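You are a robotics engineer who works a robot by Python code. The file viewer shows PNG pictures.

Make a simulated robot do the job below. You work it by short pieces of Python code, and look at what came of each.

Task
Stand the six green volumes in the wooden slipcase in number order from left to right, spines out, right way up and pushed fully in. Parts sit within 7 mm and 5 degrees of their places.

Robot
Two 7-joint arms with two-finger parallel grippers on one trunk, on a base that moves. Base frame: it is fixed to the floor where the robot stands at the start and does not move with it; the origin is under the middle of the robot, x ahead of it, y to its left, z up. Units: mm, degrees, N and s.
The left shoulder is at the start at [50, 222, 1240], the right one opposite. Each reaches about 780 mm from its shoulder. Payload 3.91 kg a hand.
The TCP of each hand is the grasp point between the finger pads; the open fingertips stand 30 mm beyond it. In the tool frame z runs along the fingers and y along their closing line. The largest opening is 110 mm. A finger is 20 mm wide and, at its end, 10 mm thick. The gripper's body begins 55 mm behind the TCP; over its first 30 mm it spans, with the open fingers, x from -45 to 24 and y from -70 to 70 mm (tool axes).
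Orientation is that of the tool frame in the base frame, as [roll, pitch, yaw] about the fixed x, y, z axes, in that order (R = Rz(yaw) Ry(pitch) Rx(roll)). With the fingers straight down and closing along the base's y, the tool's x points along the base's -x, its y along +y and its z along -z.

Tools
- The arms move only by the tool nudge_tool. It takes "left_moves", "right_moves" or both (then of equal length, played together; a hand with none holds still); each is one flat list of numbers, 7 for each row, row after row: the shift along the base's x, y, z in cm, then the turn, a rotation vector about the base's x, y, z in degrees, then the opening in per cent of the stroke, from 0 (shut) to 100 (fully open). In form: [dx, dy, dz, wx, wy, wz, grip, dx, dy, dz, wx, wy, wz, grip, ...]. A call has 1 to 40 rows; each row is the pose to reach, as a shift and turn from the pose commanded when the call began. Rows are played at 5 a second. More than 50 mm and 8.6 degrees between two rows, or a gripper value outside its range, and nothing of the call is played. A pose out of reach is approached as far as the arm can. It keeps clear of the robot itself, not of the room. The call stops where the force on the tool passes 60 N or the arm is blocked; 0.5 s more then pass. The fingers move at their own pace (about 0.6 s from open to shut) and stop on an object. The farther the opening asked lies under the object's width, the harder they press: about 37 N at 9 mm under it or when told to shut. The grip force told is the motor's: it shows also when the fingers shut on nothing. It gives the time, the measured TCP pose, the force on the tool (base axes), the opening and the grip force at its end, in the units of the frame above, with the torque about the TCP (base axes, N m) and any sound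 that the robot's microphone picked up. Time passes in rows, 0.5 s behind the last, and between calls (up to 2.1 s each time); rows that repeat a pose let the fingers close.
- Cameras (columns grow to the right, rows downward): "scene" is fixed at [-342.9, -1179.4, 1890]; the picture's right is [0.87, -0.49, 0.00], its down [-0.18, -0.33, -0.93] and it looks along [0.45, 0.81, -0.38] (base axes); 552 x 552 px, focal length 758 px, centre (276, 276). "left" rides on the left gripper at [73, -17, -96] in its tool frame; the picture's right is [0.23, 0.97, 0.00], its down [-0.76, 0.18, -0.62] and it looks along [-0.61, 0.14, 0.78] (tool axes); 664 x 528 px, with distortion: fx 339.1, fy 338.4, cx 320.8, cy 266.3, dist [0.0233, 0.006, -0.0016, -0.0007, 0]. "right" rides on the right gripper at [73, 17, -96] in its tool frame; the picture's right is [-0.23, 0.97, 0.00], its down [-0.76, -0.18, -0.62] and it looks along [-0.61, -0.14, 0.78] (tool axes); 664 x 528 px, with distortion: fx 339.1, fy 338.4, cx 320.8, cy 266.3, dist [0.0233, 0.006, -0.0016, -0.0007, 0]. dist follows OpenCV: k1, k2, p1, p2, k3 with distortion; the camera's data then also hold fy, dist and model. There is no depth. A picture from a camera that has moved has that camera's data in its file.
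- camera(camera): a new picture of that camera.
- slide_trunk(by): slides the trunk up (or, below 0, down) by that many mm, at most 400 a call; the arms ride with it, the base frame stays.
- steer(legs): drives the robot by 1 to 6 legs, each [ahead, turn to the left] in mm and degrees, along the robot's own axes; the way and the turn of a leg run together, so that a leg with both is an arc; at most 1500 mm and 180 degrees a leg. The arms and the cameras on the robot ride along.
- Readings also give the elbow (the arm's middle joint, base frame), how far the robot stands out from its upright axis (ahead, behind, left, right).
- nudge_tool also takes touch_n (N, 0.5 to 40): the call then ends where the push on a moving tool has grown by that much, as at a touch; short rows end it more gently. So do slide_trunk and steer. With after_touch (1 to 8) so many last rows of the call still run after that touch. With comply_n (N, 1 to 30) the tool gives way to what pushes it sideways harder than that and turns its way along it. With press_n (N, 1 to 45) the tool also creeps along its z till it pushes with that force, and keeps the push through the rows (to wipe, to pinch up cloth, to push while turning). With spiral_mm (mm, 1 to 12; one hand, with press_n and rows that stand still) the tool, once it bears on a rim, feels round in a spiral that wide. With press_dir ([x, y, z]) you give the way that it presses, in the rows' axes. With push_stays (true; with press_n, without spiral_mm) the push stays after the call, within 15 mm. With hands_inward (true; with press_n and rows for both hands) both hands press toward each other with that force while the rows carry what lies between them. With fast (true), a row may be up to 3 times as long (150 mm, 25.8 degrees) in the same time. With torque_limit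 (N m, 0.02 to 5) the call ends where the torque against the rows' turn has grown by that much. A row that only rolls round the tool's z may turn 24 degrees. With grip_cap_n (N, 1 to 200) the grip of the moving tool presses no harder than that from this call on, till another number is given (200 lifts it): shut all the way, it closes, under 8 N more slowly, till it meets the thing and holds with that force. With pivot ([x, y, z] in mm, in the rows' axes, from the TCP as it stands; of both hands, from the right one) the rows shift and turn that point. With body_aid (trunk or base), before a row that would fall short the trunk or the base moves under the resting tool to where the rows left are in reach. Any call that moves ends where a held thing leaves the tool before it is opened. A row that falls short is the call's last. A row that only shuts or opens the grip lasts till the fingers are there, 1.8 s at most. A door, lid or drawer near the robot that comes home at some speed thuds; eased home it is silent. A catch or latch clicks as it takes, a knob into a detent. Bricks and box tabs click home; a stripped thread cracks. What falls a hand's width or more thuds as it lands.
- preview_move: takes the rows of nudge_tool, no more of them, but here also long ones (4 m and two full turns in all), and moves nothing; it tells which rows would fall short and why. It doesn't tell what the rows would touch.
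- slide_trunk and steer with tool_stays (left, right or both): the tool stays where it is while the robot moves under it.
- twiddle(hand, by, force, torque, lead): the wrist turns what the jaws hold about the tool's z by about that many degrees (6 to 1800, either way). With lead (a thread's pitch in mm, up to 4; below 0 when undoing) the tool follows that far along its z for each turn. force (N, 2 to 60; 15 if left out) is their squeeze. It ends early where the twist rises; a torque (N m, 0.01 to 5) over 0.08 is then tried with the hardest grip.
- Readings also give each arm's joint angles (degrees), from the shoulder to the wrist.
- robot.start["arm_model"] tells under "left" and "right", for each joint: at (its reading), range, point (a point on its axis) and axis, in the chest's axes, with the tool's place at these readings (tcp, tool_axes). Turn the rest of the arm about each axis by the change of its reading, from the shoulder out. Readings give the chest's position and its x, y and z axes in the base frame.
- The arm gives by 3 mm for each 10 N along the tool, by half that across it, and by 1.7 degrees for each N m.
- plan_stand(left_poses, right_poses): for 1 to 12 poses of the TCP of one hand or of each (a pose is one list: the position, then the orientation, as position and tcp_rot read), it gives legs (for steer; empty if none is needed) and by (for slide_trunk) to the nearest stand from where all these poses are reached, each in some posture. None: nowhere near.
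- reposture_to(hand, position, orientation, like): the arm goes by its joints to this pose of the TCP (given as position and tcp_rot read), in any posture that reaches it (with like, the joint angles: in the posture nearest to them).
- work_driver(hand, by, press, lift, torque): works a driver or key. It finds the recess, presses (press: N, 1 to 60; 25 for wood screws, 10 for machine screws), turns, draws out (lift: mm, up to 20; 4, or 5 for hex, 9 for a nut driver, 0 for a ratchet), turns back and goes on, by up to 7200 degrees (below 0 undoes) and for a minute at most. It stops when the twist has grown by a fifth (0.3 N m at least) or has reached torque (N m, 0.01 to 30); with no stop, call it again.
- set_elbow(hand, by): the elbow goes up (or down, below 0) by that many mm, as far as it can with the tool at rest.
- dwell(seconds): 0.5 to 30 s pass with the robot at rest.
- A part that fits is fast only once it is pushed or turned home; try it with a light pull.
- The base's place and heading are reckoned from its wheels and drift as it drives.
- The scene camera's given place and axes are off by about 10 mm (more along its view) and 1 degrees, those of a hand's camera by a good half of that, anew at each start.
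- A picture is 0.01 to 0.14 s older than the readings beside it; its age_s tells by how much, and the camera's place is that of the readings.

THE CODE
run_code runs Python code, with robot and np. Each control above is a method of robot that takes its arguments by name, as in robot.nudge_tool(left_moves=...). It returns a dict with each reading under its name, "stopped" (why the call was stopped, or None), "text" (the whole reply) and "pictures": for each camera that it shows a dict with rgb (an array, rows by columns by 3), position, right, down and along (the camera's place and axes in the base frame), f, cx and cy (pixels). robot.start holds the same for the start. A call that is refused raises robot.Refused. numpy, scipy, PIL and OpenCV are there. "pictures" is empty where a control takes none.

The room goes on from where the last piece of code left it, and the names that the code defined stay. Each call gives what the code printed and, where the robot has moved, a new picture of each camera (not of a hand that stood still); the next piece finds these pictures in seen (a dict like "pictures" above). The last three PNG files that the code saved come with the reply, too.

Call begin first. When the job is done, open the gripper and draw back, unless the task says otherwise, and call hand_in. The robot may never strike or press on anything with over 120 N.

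Request:
begin()

```text
The code runs in /workdir/runs/start0.
time_s: 0.0
left_position: [233.0, 151.2, 1149.8]
left_tcp_rot: [180.0, 0.0, 180.0]
left_wrist_force: [-0.4, 0.2, -0.1]
left_torque: [0.0, 0.0, -0.01]
left_opening: 110.0
left_grasp_force: 0.1
left_joint angles: [-19.8, 140.8, 47.6, 143.8, 132.6, -62.3, 73.2]
left_elbow: [143.7, 402.7, 1460.9]
right_position: [276.7, -43.4, 1000.1]
right_tcp_rot: [180.0, 0.1, 179.9]
right_wrist_force: [-0.5, 1.0, -0.1]
right_torque: [-0.02, 0.0, -0.01]
right_opening: 110.3
right_grasp_force: 0.0
right_joint angles: [57.6, 21.8, -72.4, 128.0, 67.9, -111.0, 97.4]
right_elbow: [293.2, -314.3, 1095.5]
trunk travel left (down, up): [-482.0, 0.0]
robot x, y, heading: [2.6, -2.0, -0.3]
stands out: [360.0, 293.0, 470.0, 379.0]
chest position: [1.0, -0.9, 1240.0]
chest axes: [[1.0, 0.0, 0.0], [0.0, 1.0, 0.0], [0.0, 0.0, 1.0]]
at 0 s; pictures: scene, right, left
```

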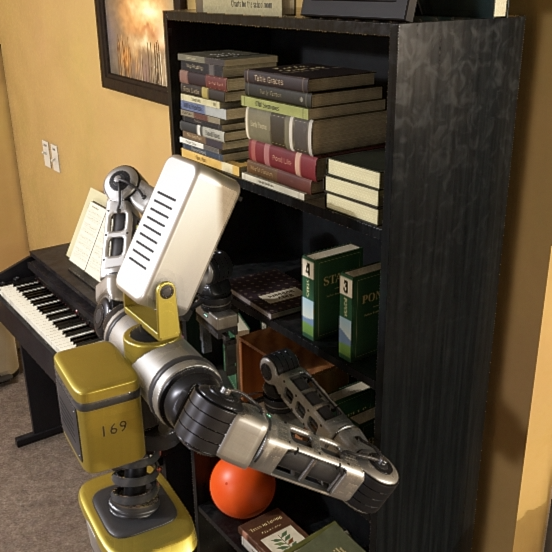

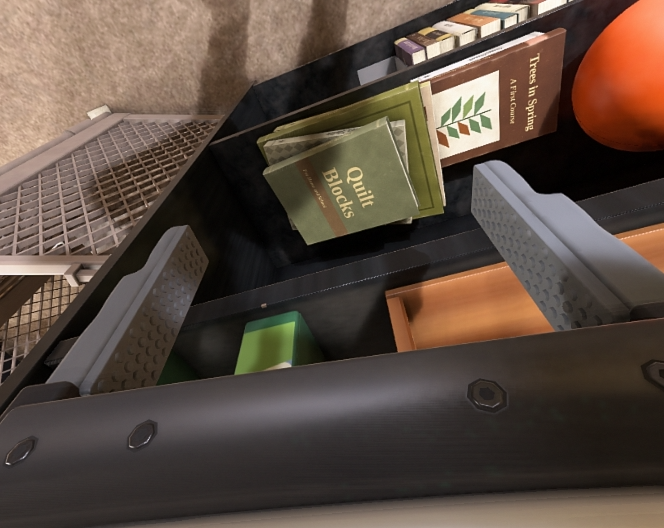

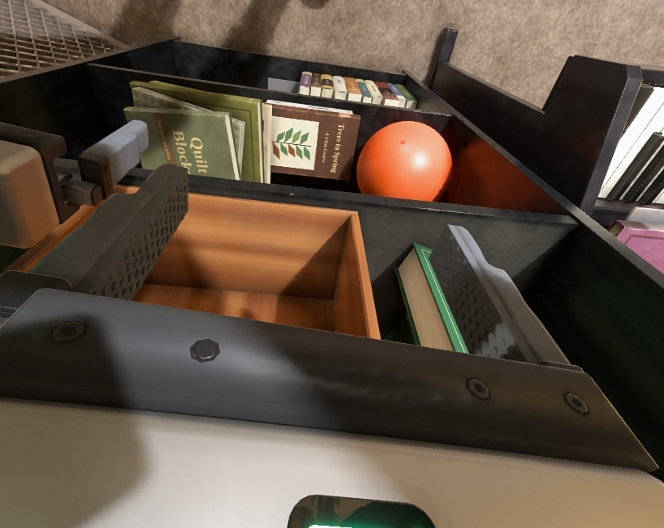

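```python
import json, os
from PIL import Image
s=robot.start
for k,v in s.items():
    if k not in('pictures','text'): print(k, v)
for c,p in s['pictures'].items():
    print(c,{k:v for k,v in p.items() if k!='rgb'})
print(os.getcwd(), os.listdir('.'))
im=Image.fromarray(s['pictures']['scene']['rgb']).crop((160,180,440,500)).resize((1120,1280),Image.LANCZOS); im.save('a.png')
```

```text
stopped None
time_s 0.0
left_position [233.0, 151.2, 1149.8]
left_tcp_rot [180.0, 0.0, 180.0]
left_wrist_force [-0.4, 0.2, -0.1]
left_torque [0.0, 0.0, -0.01]
left_opening 110.0
left_grasp_force 0.1
left_joint angles [-19.8, 140.8, 47.6, 143.8, 132.6, -62.3, 73.2]
left_elbow [143.7, 402.7, 1460.9]
right_position [276.7, -43.4, 1000.1]
right_tcp_rot [180.0, 0.1, 179.9]
right_wrist_force [-0.5, 1.0, -0.1]
right_torque [-0.02, 0.0, -0.01]
right_opening 110.3
right_grasp_force 0.0
right_joint angles [57.6, 21.8, -72.4, 128.0, 67.9, -111.0, 97.4]
right_elbow [293.2, -314.3, 1095.5]
trunk travel left (down, up) [-482.0, 0.0]
robot x, y, heading [2.6, -2.0, -0.3]
stands out [360.0, 293.0, 470.0, 379.0]
chest position [1.0, -0.9, 1240.0]
chest axes [[1.0, 0.0, 0.0], [0.0, 1.0, 0.0], [0.0, 0.0, 1.0]]
arm_model {'left': {'at': [-19.83, 140.8, 47.6, 143.79, 132.63, -62.33, 73.24], 'range': [[-66.0, 170.0], [-23.0, 147.0], [-147.0, 147.0], [2.0, 144.0], [-164.0, 164.0], [-115.0, 115.0], [-172.0, 172.0]], 'point': [[50.0, 157.8, 0.0], [50.0, 222.2, 0.0], [73.5, 278.7, 65.1], [144.1, 398.9, 221.1], [183.6, 319.0, 190.4], [233.8, 152.9, 99.5], [233.8, 152.9, 44.5]], 'axis': [[0.0, -1.0, 0.0], [0.9407, 0.0, -0.3392], [-0.2629, -0.6321, -0.7289], [0.55, 0.5226, -0.6515], [-0.2562, 0.848, 0.4639], [-0.9573, -0.289, -0.0005], [-0.0007, 0.0004, 1.0]], 'slides': [False, False, False, False, False, False, False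], 'tcp': [233.9, 152.8, -90.5], 'tool_axes': [[-1.0, -0.0006, -0.0007], [-0.0006, 1.0, -0.0004], [0.0007, -0.0004, -1.0]]}, 'right': {'at': [57.64, 21.77, -72.41, 127.99, 67.87, -110.96, 97.4], 'range': [[-66.0, 170.0], [-23.0, 147.0], [-147.0, 147.0], [2.0, 144.0], [-164.0, 164.0], [-115.0, 115.0], [-172.0, 172.0]], 'point': [[50.0, -157.8, 0.0], [50.0, -222.2, 0.0], [120.0, -255.4, -44.4], [292.7, -314.9, -146.6], [299.6, -224.5, -120.6], [276.1, -43.2, -50.5], [276.2, -43.1, -105.5]], 'axis': [[0.0, -1.0, 0.0], [-0.5352, 0.0, -0.8447], [0.7845, -0.3709, -0.4971], [0.4155, -0.2807, 0.8652], [-0.12, 0.926, 0.3581], [0.9917, 0.1283, 0.0008], [0.0007, 0.0005, -1.0]], 'slides': [False, False, False, False, False, False, False], 'tcp': [276.3, -43.1, -240.5], 'tool_axes': [[-1.0, 0.0006, -0.0007], [0.0006, 1.0, 0.0005], [0.0007, 0.0005, -1.0]]}}
scene {'position': array([ -342.9, -1179.4,  1890. ]), 'right': array([ 0.874 , -0.4858,  0.    ]), 'down': array([-0.1828, -0.3288, -0.9265]), 'along': array([ 0.4502,  0.8098, -0.3762]), 'f': 758.3, 'cx': 276.0, 'cy': 276.0, 'age_s': 0.021}
right {'position': array([ 203.2,  -26.5, 1097. ]), 'right': array([0.2268, 0.9739, 0.0012]), 'down': array([ 0.761 , -0.1779,  0.6239]), 'along': array([ 0.6078, -0.1406, -0.7815]), 'f': 339.1, 'cx': 320.8, 'cy': 266.3, 'fy': 338.4, 'dist': array([ 0.0233,  0.006 , -0.0016, -0.0007,  0.    ]), 'model': 'radial', 'age_s': 0.032}
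left {'position': array([ 160.5,  135. , 1246.3]), 'right': array([-2.271e-01,  9.739e-01,  3.000e-04]), 'down': array([0.762 , 0.1774, 0.6229]), 'along': array([ 0.6066,  0.1416, -0.7823]), 'f': 339.1, 'cx': 320.8, 'cy': 266.3, 'fy': 338.4, 'dist': array([ 0.0233,  0.006 , -0.0016, -0.0007,  0.    ]), 'model': 'radial', 'age_s': 0.035}
/workdir/runs/start0 ['now.json', '.link', '.new', '.mark', '.shown', 'printed.txt', 'pics']
at 0 s; pictures: a.png
```

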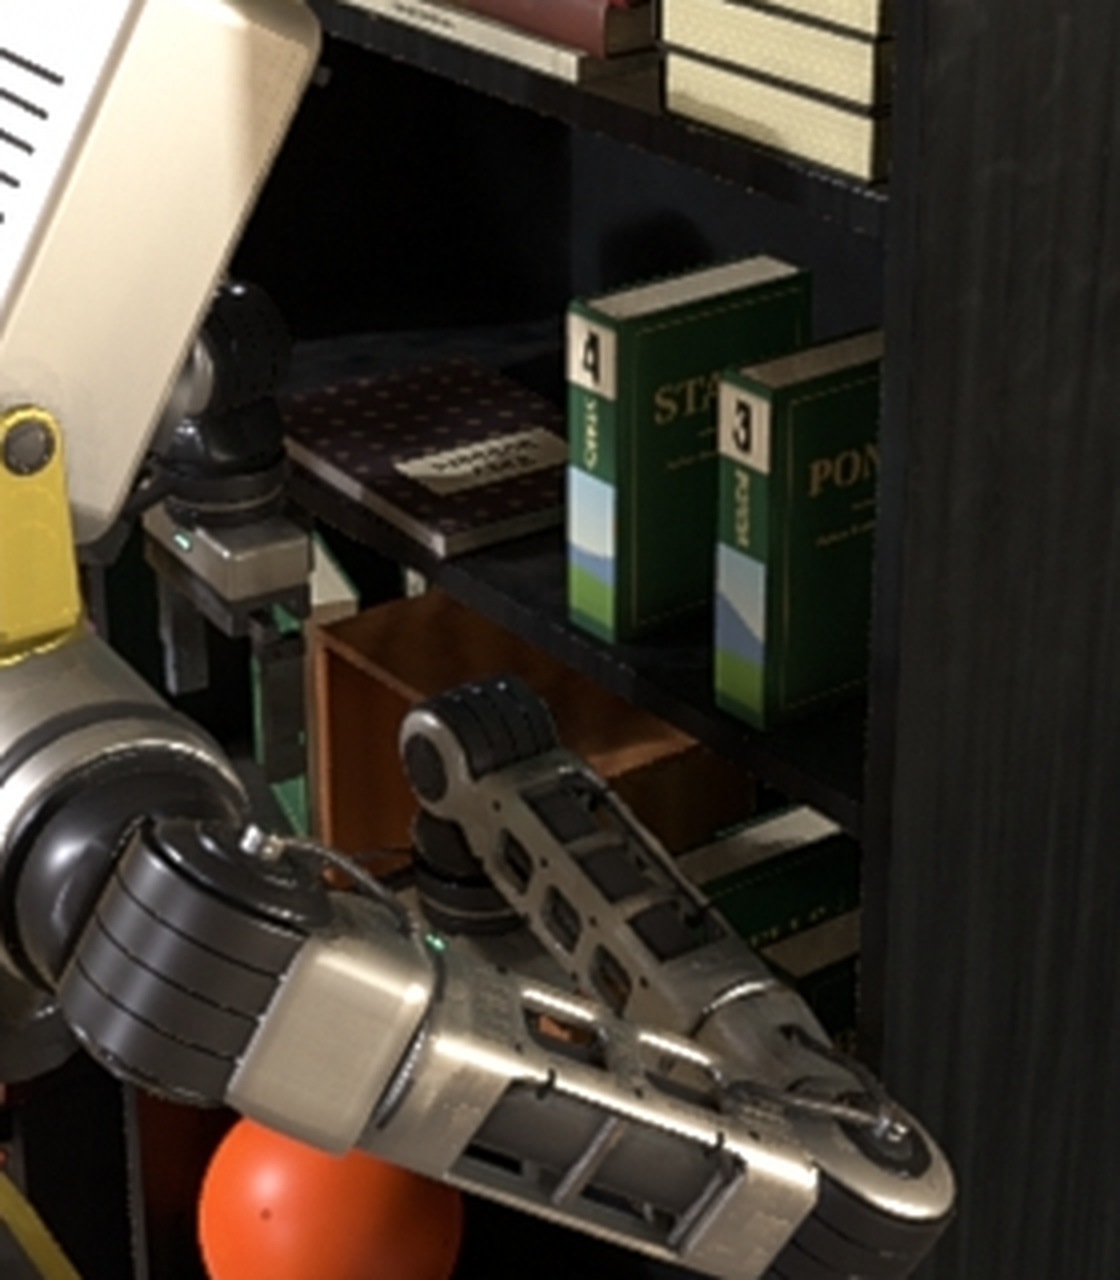

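```python
import cv2
from scipy.spatial.transform import Rotation as Rot
def ray(p,u,v):
    if 'dist' in p and p['dist'] is not None:
        K=np.array([[p['f'],0,p['cx']],[0,p['fy'],p['cy']],[0,0,1.]])
        x,y=cv2.undistortPoints(np.array([[[u,v]]],float),K,np.array(p['dist'],float))[0,0]
    else:
        x,y=(u-p['cx'])/p['f'],(v-p['cy'])/p['f']
    d=np.array(p['right'])*x+np.array(p['down'])*y+np.array(p['along'])
    return np.array(p['position'],float),d/np.linalg.norm(d)
def tri(*obs):
    A=np.zeros((3,3));b=np.zeros(3);rs=[]
    for p,u,v in obs:
        o,d=ray(p,u,v);M=np.eye(3)-np.outer(d,d);A+=M;b+=M@o;rs.append((o,M))
    X=np.linalg.solve(A,b)
    return X.round(1),[round(float(np.linalg.norm(M@(X-o))),1) for o,M in rs]
def hit(p,u,v,ax,val):
    o,d=ray(p,u,v);return (o+d*(val-o[ax])/d[ax]).round(1)
def proj(p,X):
    X=np.atleast_2d(np.array(X,float))-np.array(p['position'])
    c=np.stack([X@p['right'],X@p['down'],X@p['along']],1)
    K=np.array([[p['f'],0,p['cx']],[0,p.get('fy',p['f']),p['cy']],[0,0,1.]])
    d=np.array(p.get('dist',np.zeros(5)),float)
    return cv2.projectPoints(c,np.zeros(3),np.zeros(3),K,d)[0][:,0]
P0=s['pictures']
print('ball',tri((P0['left'],405,168),(P0['scene'],242,485)))
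print('quilt corner',tri((P0['left'],229,112),(P0['right'],386,118)))
print('trees',tri((P0['left'],360,116),(P0['right'],566,29)))
print('case top left',hit(P0['scene'],160+318/4,180+628/4,0,420),hit(P0['scene'],160+318/4,180+628/4,0,450))
for x in (400,430,460,490):
    print(x,hit(P0['left'],358,212,0,x),hit(P0['right'],386,291,0,x),hit(P0['scene'],160+318/4,180+628/4,0,x),hit(P0['scene'],160+325/4,180+885/4,0,x))
```

```text
ball (array([399.9, 365.2, 573.4]), [8.4, 8.4])
quilt corner (array([337.8,  24.7, 658.6]), [1.3, 1.3])
trees (array([304.6, 239.4, 616. ]), [1.6, 1.6])
case top left [ 420.  385. 1016.] [450.  446.5 981.6]
400 [400.  249.6 786.7] [400.  -17.1 892.2] [ 400.   343.9 1038.9] [400.  341.3 855.2]
430 [430.  263.9 729.1] [430.  -15.7 861. ] [ 430.   405.5 1004.5] [430.  402.7 813.4]
460 [460.  278.3 671.6] [460.  -14.3 829.8] [460.  467.  970.2] [460.  464.1 771.7]
490 [490.  292.6 614. ] [490.  -12.9 798.5] [490.  528.5 935.8] [490.  525.5 729.9]
at 0 s; pictures: none, as the robot has not moved
```

```python
for z in (800,850,900):
    a=hit(P0['left'],186,192,2,z);b=hit(P0['left'],358,212,2,z);print('L case',a,b,np.degrees(np.arctan2(*(b-a)[[0,1]])))
    a=hit(P0['right'],386,291,2,z);b=hit(P0['right'],660,225,2,z);print('R case',a,b,np.degrees(np.arctan2(*(b-a)[[0,1]])))
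    a=hit(P0['left'],190,177,2,z);b=hit(P0['left'],573,215,2,z);print('L shelf',a,b,np.degrees(np.arctan2(*(b-a)[[0,1]])))
    a=hit(P0['right'],195,307,2,z);b=hit(P0['right'],660,184,2,z);print('R shelf',a,b,np.degrees(np.arctan2(*(b-a)[[0,1]])))
print(hit(P0['left'],177,38,2,0),hit(P0['left'],405,72,2,0),hit(P0['right'],253,84,2,0))
for z in (1700,1800,1900): print(hit(P0['scene'],164,12,2,z),hit(P0['scene'],398,25,2,z),hit(P0['scene'],524,17,2,z))
Image.fromarray(P0['left']['rgb']).resize((1328,1056),Image.LANCZOS).save('a.png')
Image.fromarray(P0['right']['rgb']).resize((1328,1056),Image.LANCZOS).save('b.png')
Image.fromarray(P0['scene']['rgb']).resize((1104,1104),Image.LANCZOS).save('c.png')
```

```text
L case [418.3  -1.9 800. ] [393.1 246.3 800. ] -5.797432558142238
R case [488.6 -12.9 800. ] [460.5 262.1 800. ] -5.834337474480184
L shelf [393.7   3.8 800. ] [327.3 558.4 800. ] -6.82729269159088
R shelf [ 461.7 -245.7  800. ] [411.4 245.5 800. ] -5.846838210133359
L case [389.4  13.4 850. ] [367.  233.8 850. ] -5.803238046987363
R case [440.5 -15.2 850. ] [417.2 213.5 850. ] -5.817233646271187
L shelf [367.6  18.5 850. ] [308.6 510.9 850. ] -6.832678857203332
R shelf [ 418.2 -208.8  850. ] [376.4 199.7 850. ] -5.842489266191623
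L case [360.5  28.8 900. ] [341.  221.3 900. ] -5.78425699446001
R case [392.5 -17.5 900. ] [373.9 164.9 900. ] -5.822535253964208
L shelf [341.5  33.2 900. ] [289.9 463.5 900. ] -6.83804790091986
R shelf [ 374.7 -171.9  900. ] [341.3 153.9 900. ] -5.853336170852182
[ 366.4 -262.1    0. ] [290.7 442.7   0. ] [ 358.3 -261.2    0. ]
[1019.9 2348.5 1700. ] [1437.  1117.5 1700. ] [2196.2 1247.6 1700. ]
[ 302.6  491.7 1800. ] [ 500.2  -91.4 1800. ] [ 859.8  -29.8 1800. ]
[ -414.6 -1365.1  1900. ] [ -436.6 -1300.3  1900. ] [ -476.5 -1307.1  1900. ]
at 0 s; pictures: a.png, b.png, c.png
```

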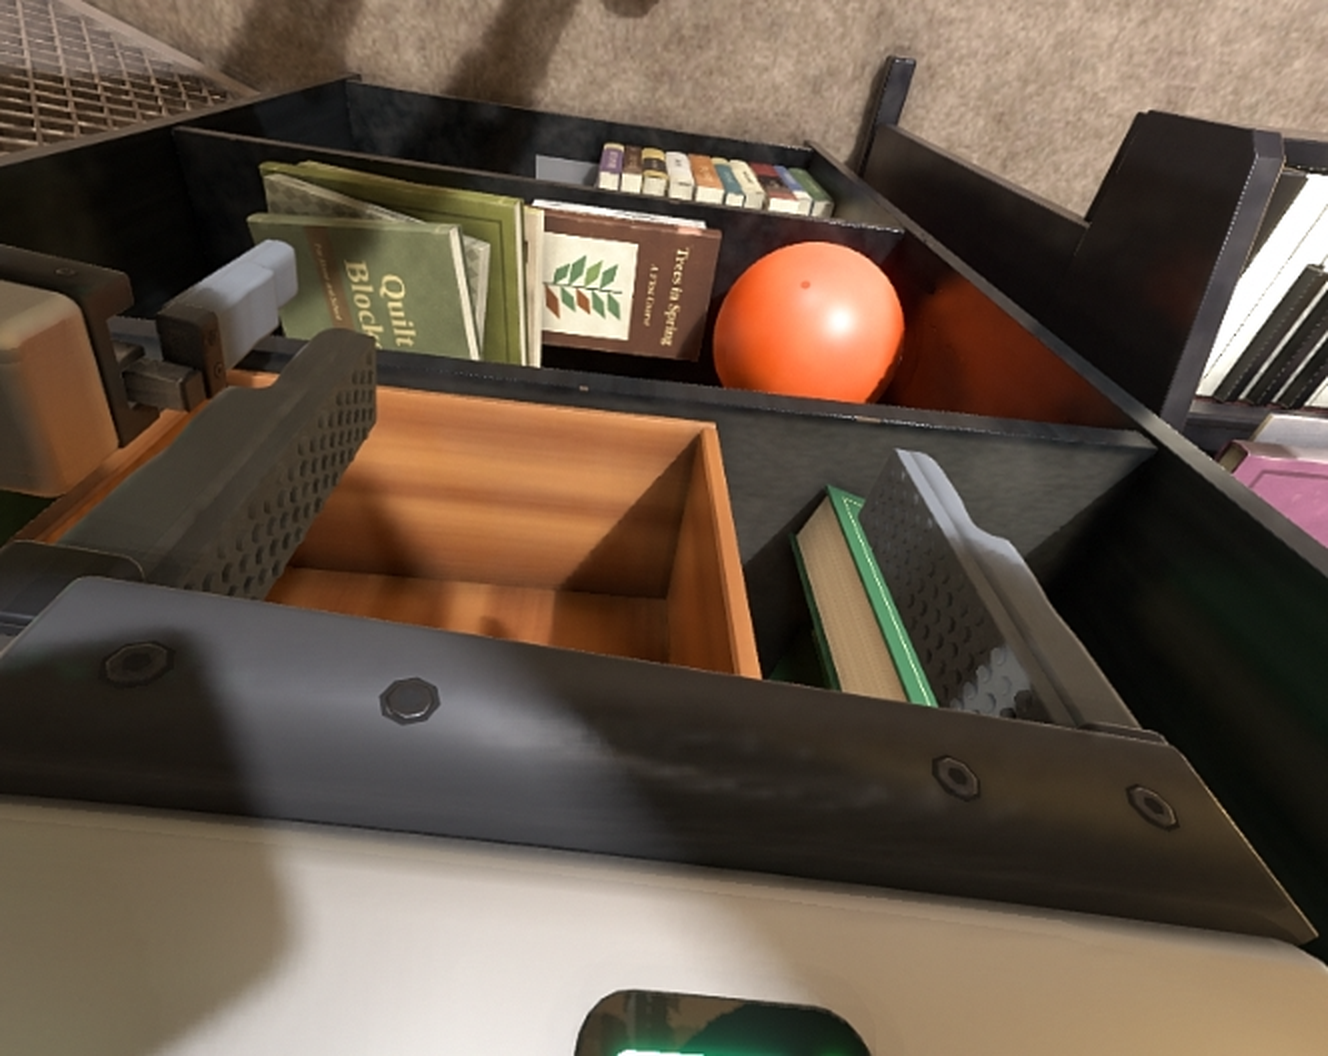

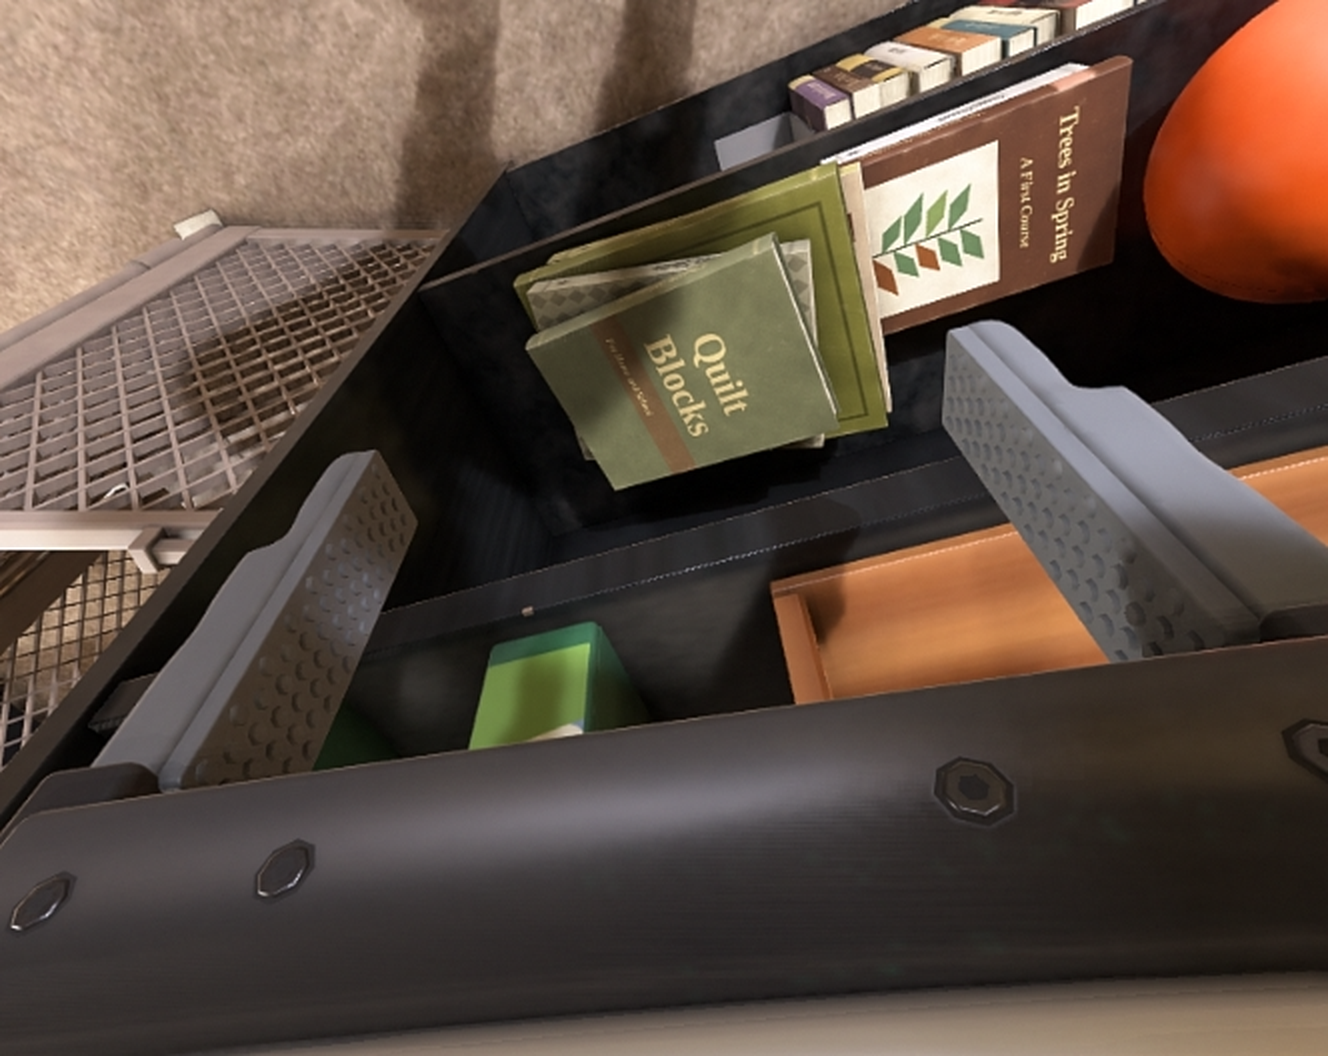

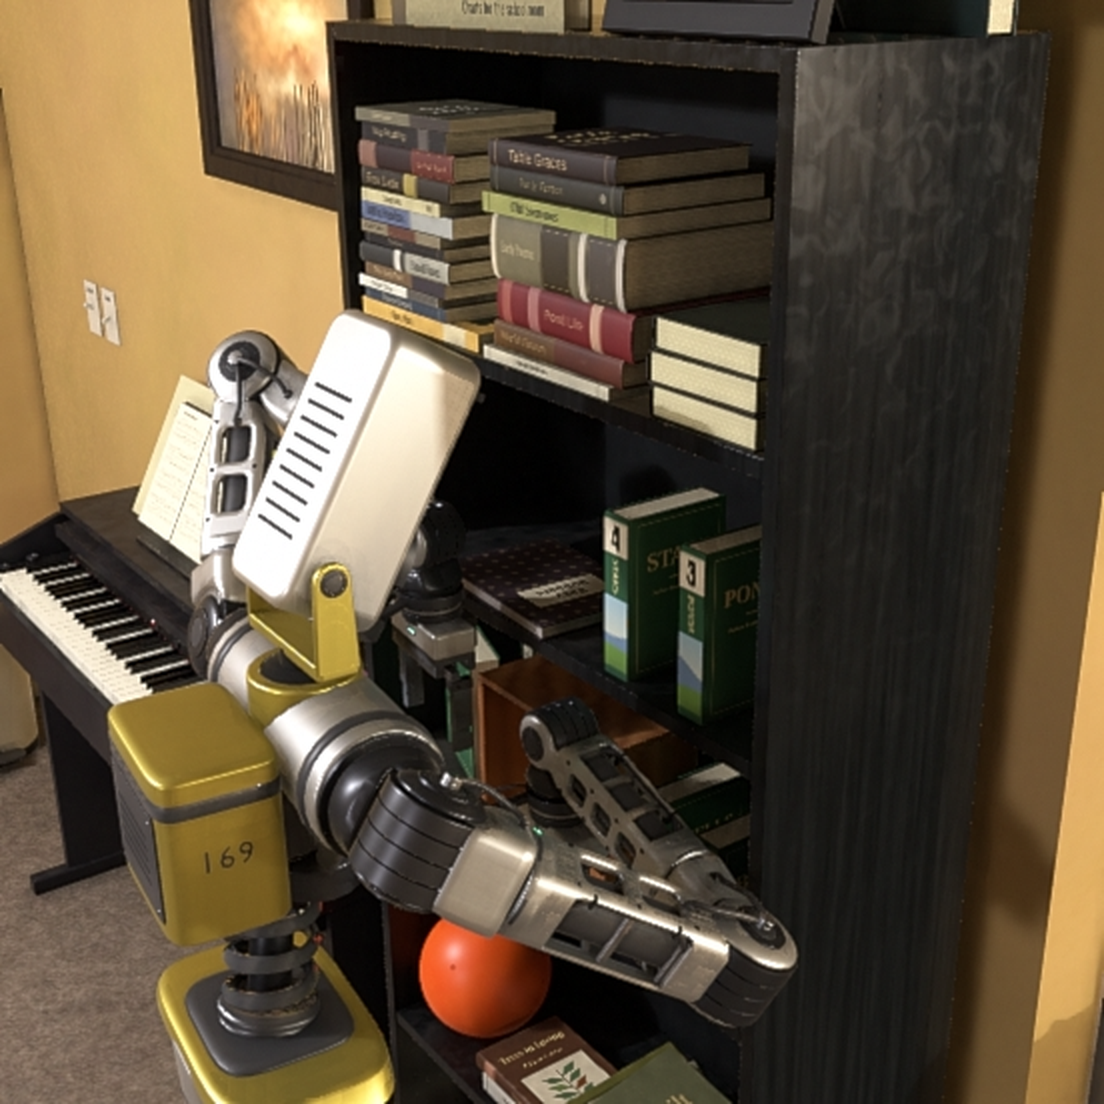

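```python
def show(r):
    print({k:r[k] for k in r if k in('stopped','time_s','left_position','left_tcp_rot','right_position','right_tcp_rot','left_opening','right_opening','left_grasp_force','right_grasp_force','left_wrist_force','right_wrist_force','left_torque','right_torque','robot x, y, heading','stands out','left_joint angles','right_joint angles','left_elbow','right_elbow','chest position')})
r=robot.steer(legs=[[-220,0]])
print(r['text'])
```

```text
time_s: 2.0
left_position: [19.7, 150.6, 1150.2]
left_tcp_rot: [180.0, 0.1, 179.6]
left_wrist_force: [1.0, -0.1, -0.1]
left_torque: [-0.03, -0.04, -0.01]
left_opening: 110.0
left_grasp_force: 0.1
left_joint angles: [-19.8, 140.8, 47.6, 143.8, 132.6, -62.3, 73.2]
left_elbow: [-70.0, 399.9, 1461.3]
right_position: [60.1, -43.4, 1000.6]
right_tcp_rot: [-179.9, 0.1, 179.5]
right_wrist_force: [0.2, -0.5, -0.7]
right_torque: [-0.01, -0.01, -0.04]
right_opening: 110.3
right_grasp_force: 0.1
right_joint angles: [57.6, 21.8, -72.4, 128.0, 67.9, -111.0, 97.4]
right_elbow: [73.8, -315.6, 1094.0]
trunk travel left (down, up): [-482.0, 0.0]
robot x, y, heading: [-213.1, 2.3, -0.5]
stands out: [360.0, 293.0, 470.0, 379.0]
chest position: [-216.0, -0.2, 1240.9]
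chest axes: [[1.0, -0.0077, 0.0003], [0.0077, 1.0, 0.0], [-0.0003, 0.0, 1.0]]
at 2 s; pictures: scene, right, left
```

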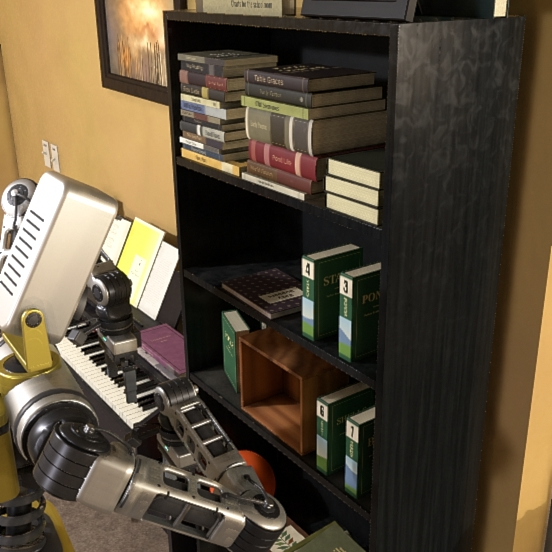

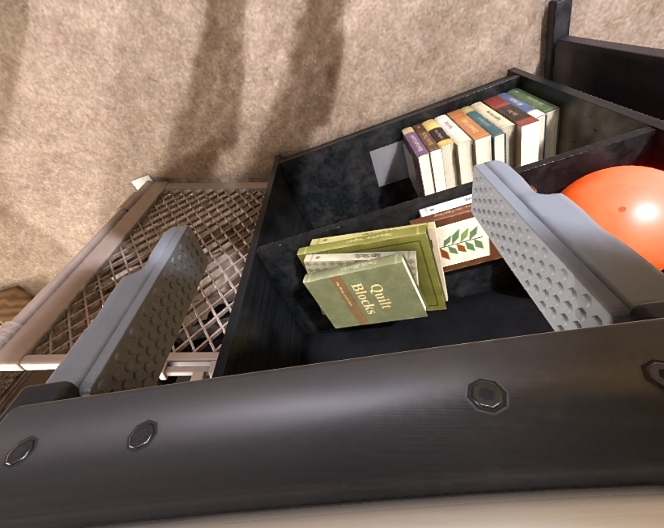

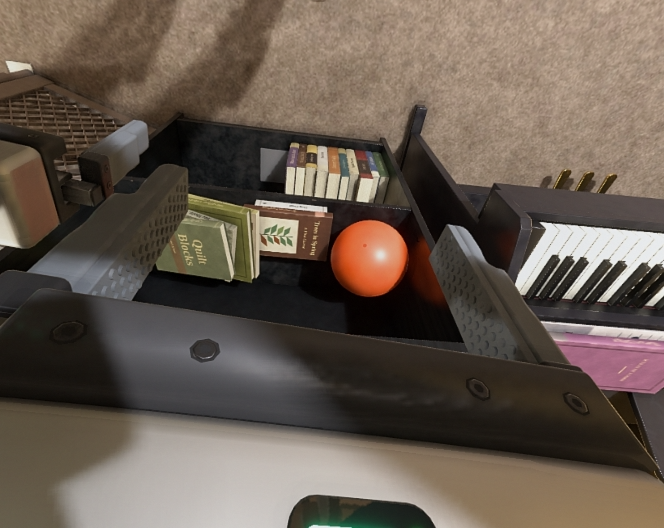

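```python
P1=seen
Image.fromarray(P1['scene']['rgb']).crop((170,220,400,510)).resize((920,1160),Image.LANCZOS).save('a.png')
print('case', tri((P0['left'],358,212),(P1['scene'],241,405)), tri((P0['right'],386,291),(P1['scene'],303,454)))
print('floor L',tri((P0['left'],405,72),(P1['left'],383,138),(P1['right'],513,70)))
print('floor R',tri((P0['left'],177,38),(P1['left'],181,115),(P1['right'],277,157),(P0['right'],253,84)))
print('gate',tri((P0['right'],97,113),(P1['right'],141,182),(P1['left'],18,66)))
help(robot.preview_move); help(robot.reposture_to)
```

```text
case (array([331.4, 213.6, 930.2]), [5.6, 5.6]) (array([368.2, -18.6, 926.1]), [0.6, 0.6])
floor L (array([281.5, 435.4,  34.3]), [5.7, 4.2, 9.2])
floor R (array([ 359.7, -257.6,   19.4]), [3.9, 8.0, 7.7, 4.2])
gate (array([ 325.5, -712.6,   48.2]), [0.6, 5.3, 5.3])
Help on function call in module __main__:

call(**given)

Help on function call in module __main__:

call(**given)
at 2 s; pictures: a.png
```

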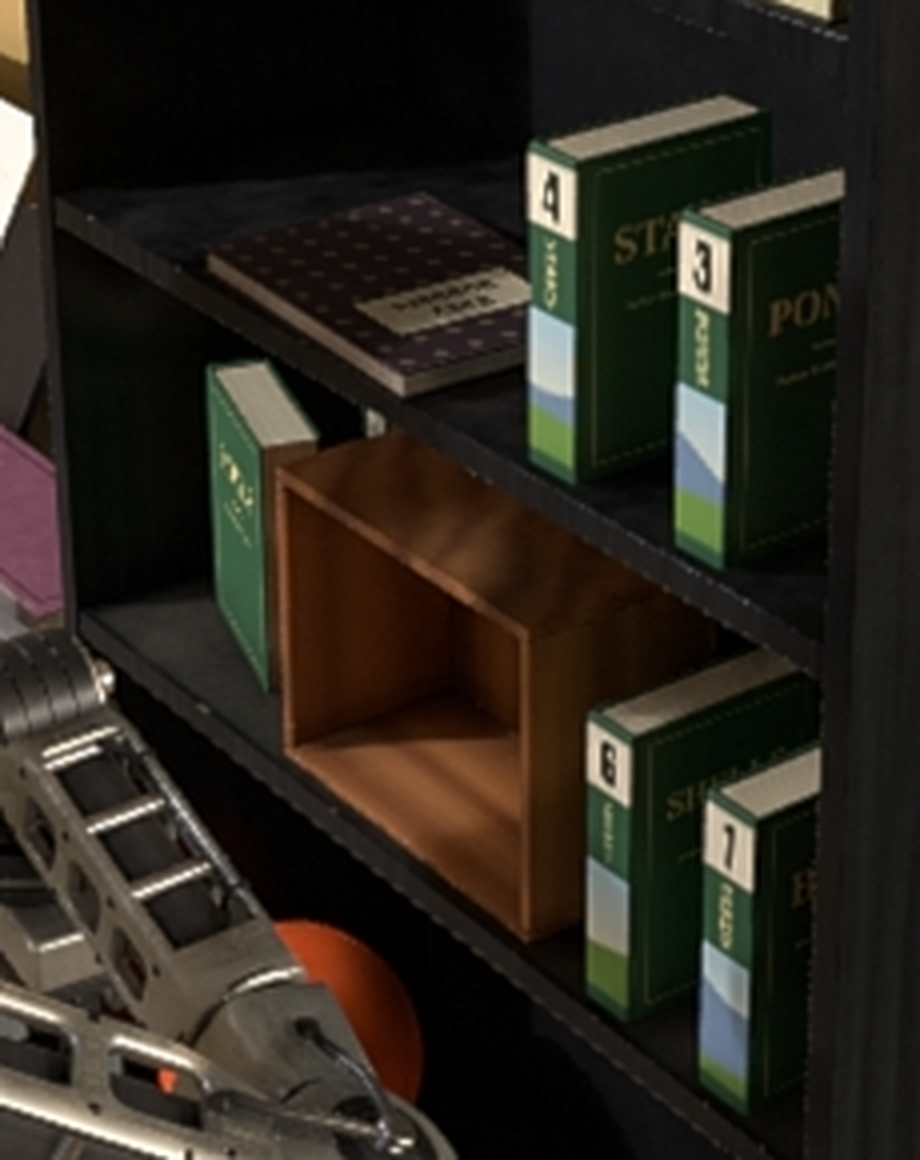

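```python
from scipy.optimize import least_squares
AM=s['arm_model']
def fk(h,q,allp=False):
    m=AM[h];R=np.eye(3);t=np.zeros(3);pts=[]
    for i in range(7):
        p=np.array(m['point'][i]);a=np.array(m['axis'][i]);a=a/np.linalg.norm(a)
        pts.append(R@p+t)
        Ri=Rot.from_rotvec(a*np.radians(q[i]-m['at'][i])).as_matrix()
        t=R@(p-Ri@p)+t;R=R@Ri
    T=np.array(m['tool_axes']).T
    if allp: return R@np.array(m['tcp'])+t,R@T,np.array(pts)
    return R@np.array(m['tcp'])+t,R@T
def iks(h,pos,R,n=30,seed=0):
    rg=np.array(AM[h]['range']);rs=np.random.RandomState(seed);out=[]
    mid=rg.mean(1);half=(rg[:,1]-rg[:,0])/2
    for k in range(n):
        q0=mid+half*rs.uniform(-.8,.8,7)
        def f(q):
            p,Rr=fk(h,q);return np.r_[p-pos,Rot.from_matrix(Rr@R.T).as_rotvec()*300,1.0*((q-mid)/half)**3]
        o=least_squares(f,q0,bounds=(rg[:,0],rg[:,1]),max_nfev=80)
        if np.linalg.norm(o.fun[:6])<1:
            if not any(np.abs(o.x-x).max()<12 for x in out): out.append(o.x)
    return out
np.set_printoptions(suppress=True,precision=1,linewidth=200)
Rup=np.array([[0,0,1],[0,-1,0],[1,0,0]],float) # columns x,y,z ; camera above
Rdn=np.array([[0,0,1],[0,1,0],[-1,0,0]],float)
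for h,y in(('left',150),('right',-150)):
  for nm,R in(('up',Rup),('dn',Rdn)):
    for q in iks(h,np.array([600,y,-200.]),R,12):
        print(h,nm,q,'elbow',fk(h,q,True)[2][3])
print(fk('left',AM['left']['at'],True))
```

```text
left up [  26.9   24.   -41.7   97.   -41.9  -42.9 -106.7] elbow [ 188.9  331.1 -240.4]
left up [ 25.8  22.8 -39.7  97.  138.   41.8  71.4] elbow [ 185.3  325.6 -244.9]
left up [ 36.4  31.4 -56.4  97.  -40.2 -50.5 -94.8] elbow [ 215.   362.8 -204.8]
left dn [ 27.1  24.3 -42.   97.  -41.9 -43.1  73.6] elbow [ 189.5  332.2 -239.6]
left dn [ 40.8  33.5 -62.6  97.  -39.1 -53.3  89.5] elbow [ 225.5  371.8 -189.2]
right up [  28.5   25.5  -44.2   97.   -41.8  -44.3 -104.4] elbow [ 193.5 -338.  -234.5]
right up [ 25.8  22.8 -39.7  97.  138.   41.8  71.4] elbow [ 185.4 -325.8 -244.8]
right up [ 43.2  34.5 -66.1  97.  -38.5 -54.8 -88.2] elbow [ 231.  -375.8 -180.6]
right dn [ 27.2  24.2 -42.   97.  -41.9 -43.1  73.7] elbow [ 189.6 -332.2 -239.6]
right dn [ 41.1  33.6 -63.   97.  -39.1 -53.5  89.8] elbow [ 226.2 -372.3 -188.2]
(array([233.9, 152.8, -90.5]), array([[-1., -0.,  0.],
       [-0.,  1., -0.],
       [-0., -0., -1.]]), array([[ 50. , 157.8,   0. ],
       [ 50. , 222.2,   0. ],
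       [ 73.5, 278.7,  65.1],
       [144.1, 398.9, 221.1],
       [183.6, 319. , 190.4],
       [233.8, 152.9,  99.5],
       [233.8, 152.9,  44.5]]))
at 2 s; pictures: none, as the robot has not moved
```

```python
r=robot.steer(legs=[[-170,0],[0,6.4]])
show(r)
```

```text
{'stopped': None, 'time_s': 4.1, 'left_position': [-170.8, 178.8, 1149.6], 'left_tcp_rot': [180.0, 0.0, -174.0], 'left_wrist_force': [0.1, -0.1, 0.8], 'left_torque': [0.04, 0.0, -0.02], 'left_opening': 110.0, 'left_grasp_force': 0.0, 'left_joint angles': [-19.8, 140.8, 47.6, 143.8, 132.6, -62.3, 73.2], 'left_elbow': [-283.7, 414.8, 1459.9], 'right_position': [-107.5, -12.4, 999.5], 'right_tcp_rot': [180.0, 0.0, -174.0], 'right_wrist_force': [-0.5, 0.4, -0.3], 'right_torque': [0.0, -0.03, -0.03], 'right_opening': 110.3, 'right_grasp_force': 0.0, 'right_joint angles': [57.6, 21.7, -72.4, 128.0, 67.9, -111.0, 97.4], 'right_elbow': [-65.9, -280.3, 1094.8], 'robot x, y, heading': [-387.8, 0.0, 6.1], 'stands out': [360.0, 293.0, 470.0, 379.0], 'chest position': [-386.5, 1.5, 1240.2]}
at 4 s; pictures: scene, right, left
```

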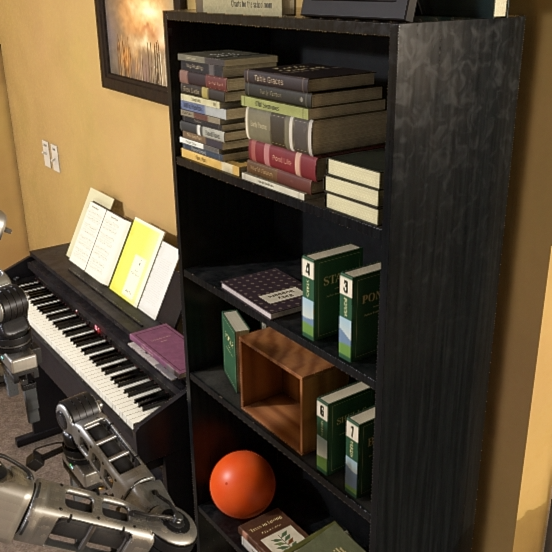

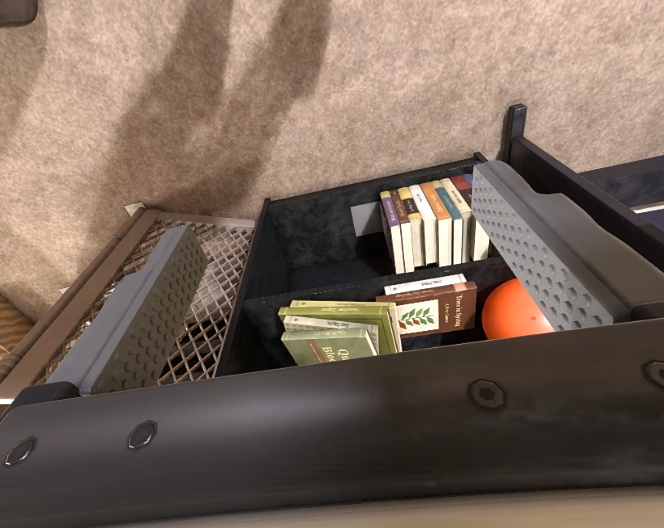

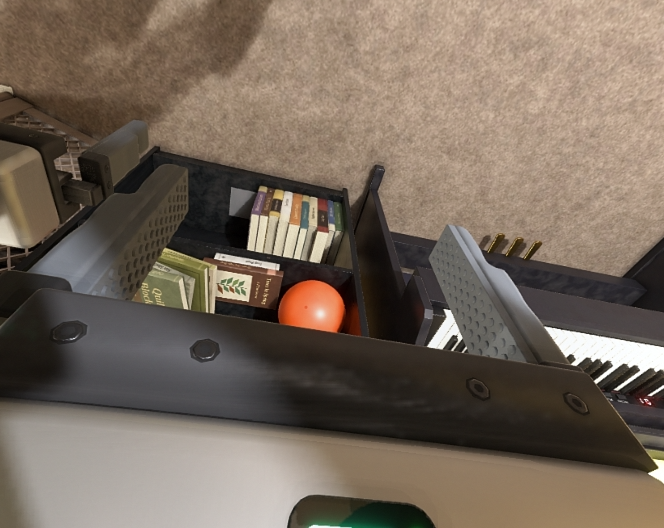

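```python
TH=5.9
def Rz(a): return Rot.from_euler('z',a,degrees=True).as_matrix()
def Ry(a): return Rot.from_euler('y',a,degrees=True).as_matrix()
def Rx(a): return Rot.from_euler('x',a,degrees=True).as_matrix()
def W2B(p): return Rz(TH)@np.array(p,float)
def B2W(p): return Rz(-TH)@np.array(p,float)
def eul(R): return Rot.from_matrix(R).as_euler('xyz',degrees=True)
def mat(e): return Rot.from_euler('xyz',e,degrees=True).as_matrix()
def ori(yaw=0,pitch=0,roll=0,base=None):  # W frame; pitch>0: fingers down
    return Rz(yaw)@Ry(pitch)@Rx(roll)@(Rup if base is None else base)
last=r
def chest(r):
    return np.array(r['chest position']),np.array(r['chest axes']).T
def toChest(pw,Rw,r=None):
    c,A=chest(r or last);return A.T@(W2B(pw)-c),A.T@Rz(TH)@Rw
print(r['chest axes'])
for h,pw in(('right',[70,-130,1120]),('left',[70,260,1120])):
    p,R=toChest(pw,ori(0,-5))
    for q in iks(h,p,R,16): print(h,q,fk(h,q,True)[2][3])
```

```text
[[0.9945, 0.1051, -0.0001], [-0.1051, 0.9945, 0.0002], [0.0001, -0.0002, 1.0]]
right [  13.5   40.5  -41.7  135.4  -42.1  -61.2 -110.9] [ 119.6 -405.5 -224.9]
right [ 10.8  37.9 -38.4 135.4 138.2  58.9  66.1] [ 110.8 -395.5 -235.1]
right [-10.4 -17.7  -4.6 135.4   0.2 -30.7 161.5] [  18.7 -130.1 -282. ]
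left [  10.8   52.5  -37.2  136.3  -39.5  -57.4 -101.2] [ 101.5  450.8 -184.5]
left [  -7.9  -14.9    5.7  136.3 -164.    34.7  -26.6] [  30.   147.3 -288. ]
left [ 12.9  54.1 -39.8 136.3 140.2  58.7  80.7] [ 106.4  455.7 -176.9]
left [ -8.1 -13.3   5.  136.3  14.3 -34.3 156.3] [  29.   155.3 -289.9]
at 4 s; pictures: none, as the robot has not moved
```

```python
def st(r=None):
    r=r or last
    if r.get('stopped'): print('STOPPED',r['stopped'])
    for h in('left','right'):
        Rw=Rz(-TH)@mat(r[h+'_tcp_rot'])
        e=Rot.from_matrix(Rw@Rup.T).as_euler('ZYX',degrees=True)
        print(h,'W',B2W(r[h+'_position']),'ypr',e,'open',r[h+'_opening'],'gf',r[h+'_grasp_force'],'F',B2W(r[h+'_wrist_force']),'T',np.round(B2W(r[h+'_torque']),2).tolist(),'q',np.round(r[h+'_joint angles']).astype(int).tolist(),'el',B2W(r[h+'_elbow']).round())
    extra=[l for l in r['text'].split('\n') if not any(l.startswith(k) for k in('left_','right_','time_s','trunk tr','robot x','stands','chest'))]
    if extra: print(extra)
def repost(h,pw,Rw,like=None):
    global last
    kw=dict(hand=h,position=W2B(pw).tolist(),orientation=eul(Rz(TH)@Rw).tolist())
    if like is not None: kw['like']=[float(x) for x in like]
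    last=robot.reposture_to(**kw);return last
repost('right',[70,-130,1120],ori(0,-5),[13.5,40.5,-41.7,135.4,-42.1,-61.2,-110.9]);st()
```

```text
left W [-151.8  195.6 1149.7] ypr [   0.1   89.9 -180. ] open 110.0 gf 0.0 F [0.6 0.  0.2] T [-0.01, 0.0, -0.01] q [-20, 141, 48, 144, 133, -63, 73] el [-242.  442. 1458.]
right W [  70.5 -130.2 1120.8] ypr [-0.1 -4.8 -0.2] open 110.3 gf 0.1 F [-0.2  0.1 -0.3] T [-0.03, -0.05, -0.02] q [46, 54, -77, 136, -39, -78, -90] el [-196. -409. 1110.]
at 8 s; pictures: scene, right
```

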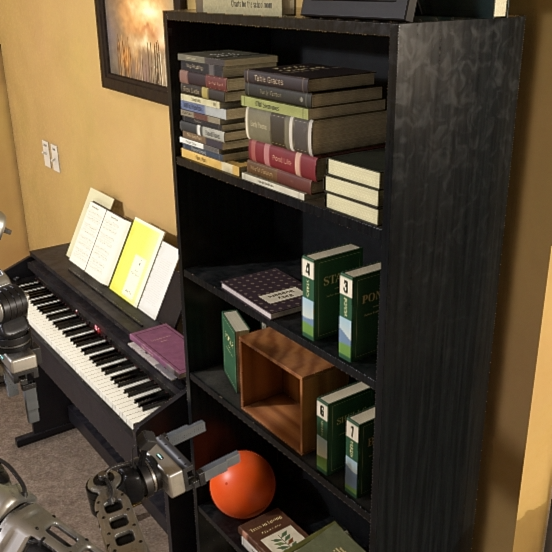

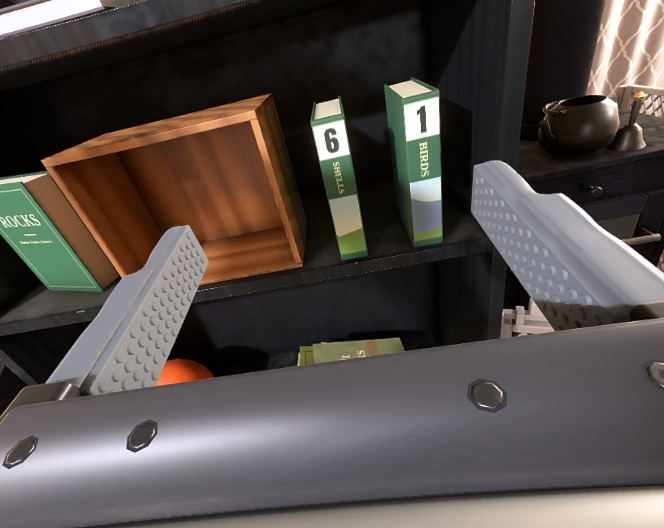

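```python
PR1=seen['right']
repost('left',[60,300,1120],ori(0,-5),[20,55,-50,136,-40,-65,-95]);st()
```

```text
left W [  60.3  299.3 1120. ] ypr [ 0.  -4.8 -0.2] open 110.0 gf 0.1 F [ 0.6 -0.2  0.6] T [0.03, 0.01, 0.01] q [14, 69, -44, 137, -42, -59, -84] el [-295.  536. 1130.]
right W [  70.6 -130.1 1120.6] ypr [-0.1 -4.7  0. ] open 110.3 gf 0.1 F [0.5 0.4 0.1] T [-0.01, 0.02, 0.01] q [44, 54, -76, 135, -40, -78, -90] el [-196. -408. 1110.]
at 12 s; pictures: scene, left
```

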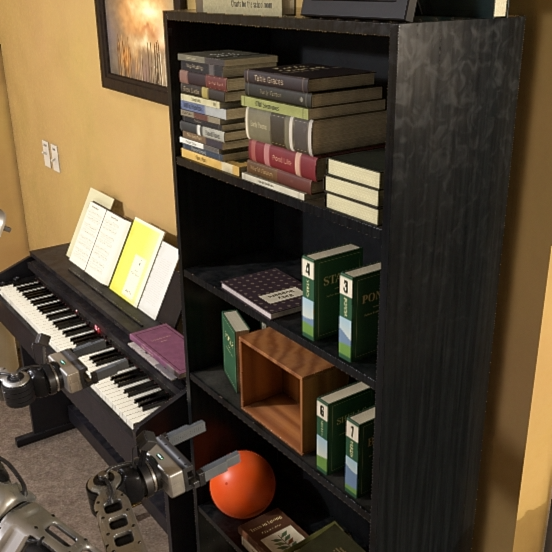

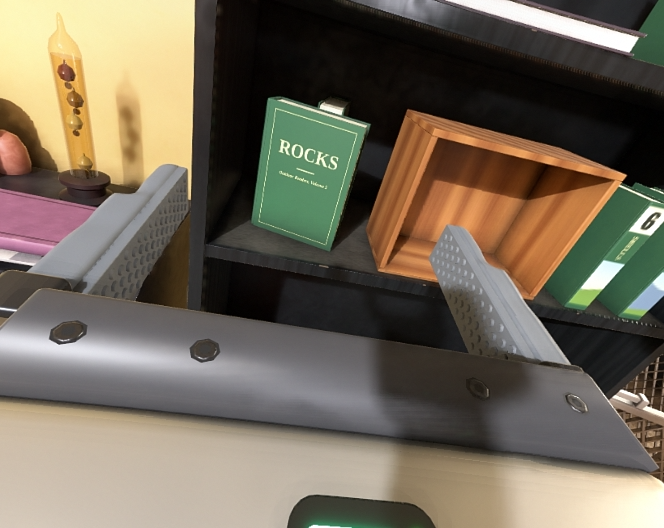

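```python
from scipy.spatial.transform import Slerp
PL1=seen['left']
GR={'left':110.,'right':110.}
def cur(h,r=None):
    r=r or last
    return B2W(r[h+'_position']),Rz(-TH)@mat(r[h+'_tcp_rot'])
def rows_for(h,wps,step=25,astep=5):
    p0,R0=cur(h);p,R,g=p0,R0,GR[h];rows=[]
    for wp in wps:
        p1=p if wp[0] is None else np.array(wp[0],float)
        R1=R if len(wp)<2 or wp[1] is None else wp[1]
        g1=g if len(wp)<3 or wp[2] is None else wp[2]
        stp=step if len(wp)<4 else wp[3]
        rv=Rot.from_matrix(R1@R.T).as_rotvec()
        n=max(1,int(np.ceil(np.linalg.norm(p1-p)/stp)),int(np.ceil(np.degrees(np.linalg.norm(rv))/astep)))
        for i in range(1,n+1):
            t=i/n;pp=p+(p1-p)*t;RR=Rot.from_rotvec(rv*t).as_matrix()@R
            rows.append(list(W2B(pp-p0)/10)+list(W2B(Rot.from_matrix(RR@R0.T).as_rotvec(degrees=True)))+[min(100,max(0,g1/1.1))])
        p,R,g=p1,R1,g1
    return rows,g
def go(h,wps,step=25,astep=5,quiet=False,**kw):
    global last
    rows,g=rows_for(h,wps,step,astep)
    assert len(rows)<=40,len(rows)
    last=robot.nudge_tool(**{h+'_moves':[float(x) for r_ in rows for x in r_]},**kw)
    GR[h]=g
    if not quiet: st()
    return last
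def prev(h,wps,step=40,astep=8):
    rows,g=rows_for(h,wps,step,astep)
    print(robot.preview_move(**{h+'_moves':[float(x) for r_ in rows for x in r_]})['text'])
def Wp(p):  # picture with camera in W frame
    q=dict(p)
    for k in('position','right','down','along'): q[k]=B2W(p[k])
    return q
def snap(c):
    return Wp(robot.camera(camera=c)['pictures'][c])
def big(p,name,box=None,k=2,gamma=1.0):
    a=p['rgb']
    if gamma!=1: a=(255*(a/255.)**gamma).astype(np.uint8)
    im=Image.fromarray(a)
    if box: im=im.crop(box)
    im.resize((im.width*k,im.height*k),Image.BICUBIC).save(name)
go('left',[([200,370,1125],ori(-12,-5))])
PL2=Wp(seen['left']) if False else snap('left')
big(PL2,'a.png',k=2,gamma=.7)
```

```text
left W [ 198.   370.7 1125.6] ypr [-12.   -5.4   0.1] open 110.0 gf 0.0 F [-1.  -0.4  0.6] T [-0.01, -0.03, -0.01] q [27, 62, -36, 102, -47, -16, -69] el [-252.  519. 1119.]
right W [  70.6 -130.1 1120.8] ypr [-0.2 -4.7  0. ] open 110.3 gf 0.1 F [ 0.1  0.3 -0.4] T [-0.03, 0.02, -0.02] q [44, 54, -76, 135, -40, -78, -90] el [-196. -408. 1110.]
["left joints allow a turn about the tool's z of: [130.0, -360.0]"]
at 14 s; pictures: scene, left, a.png
```

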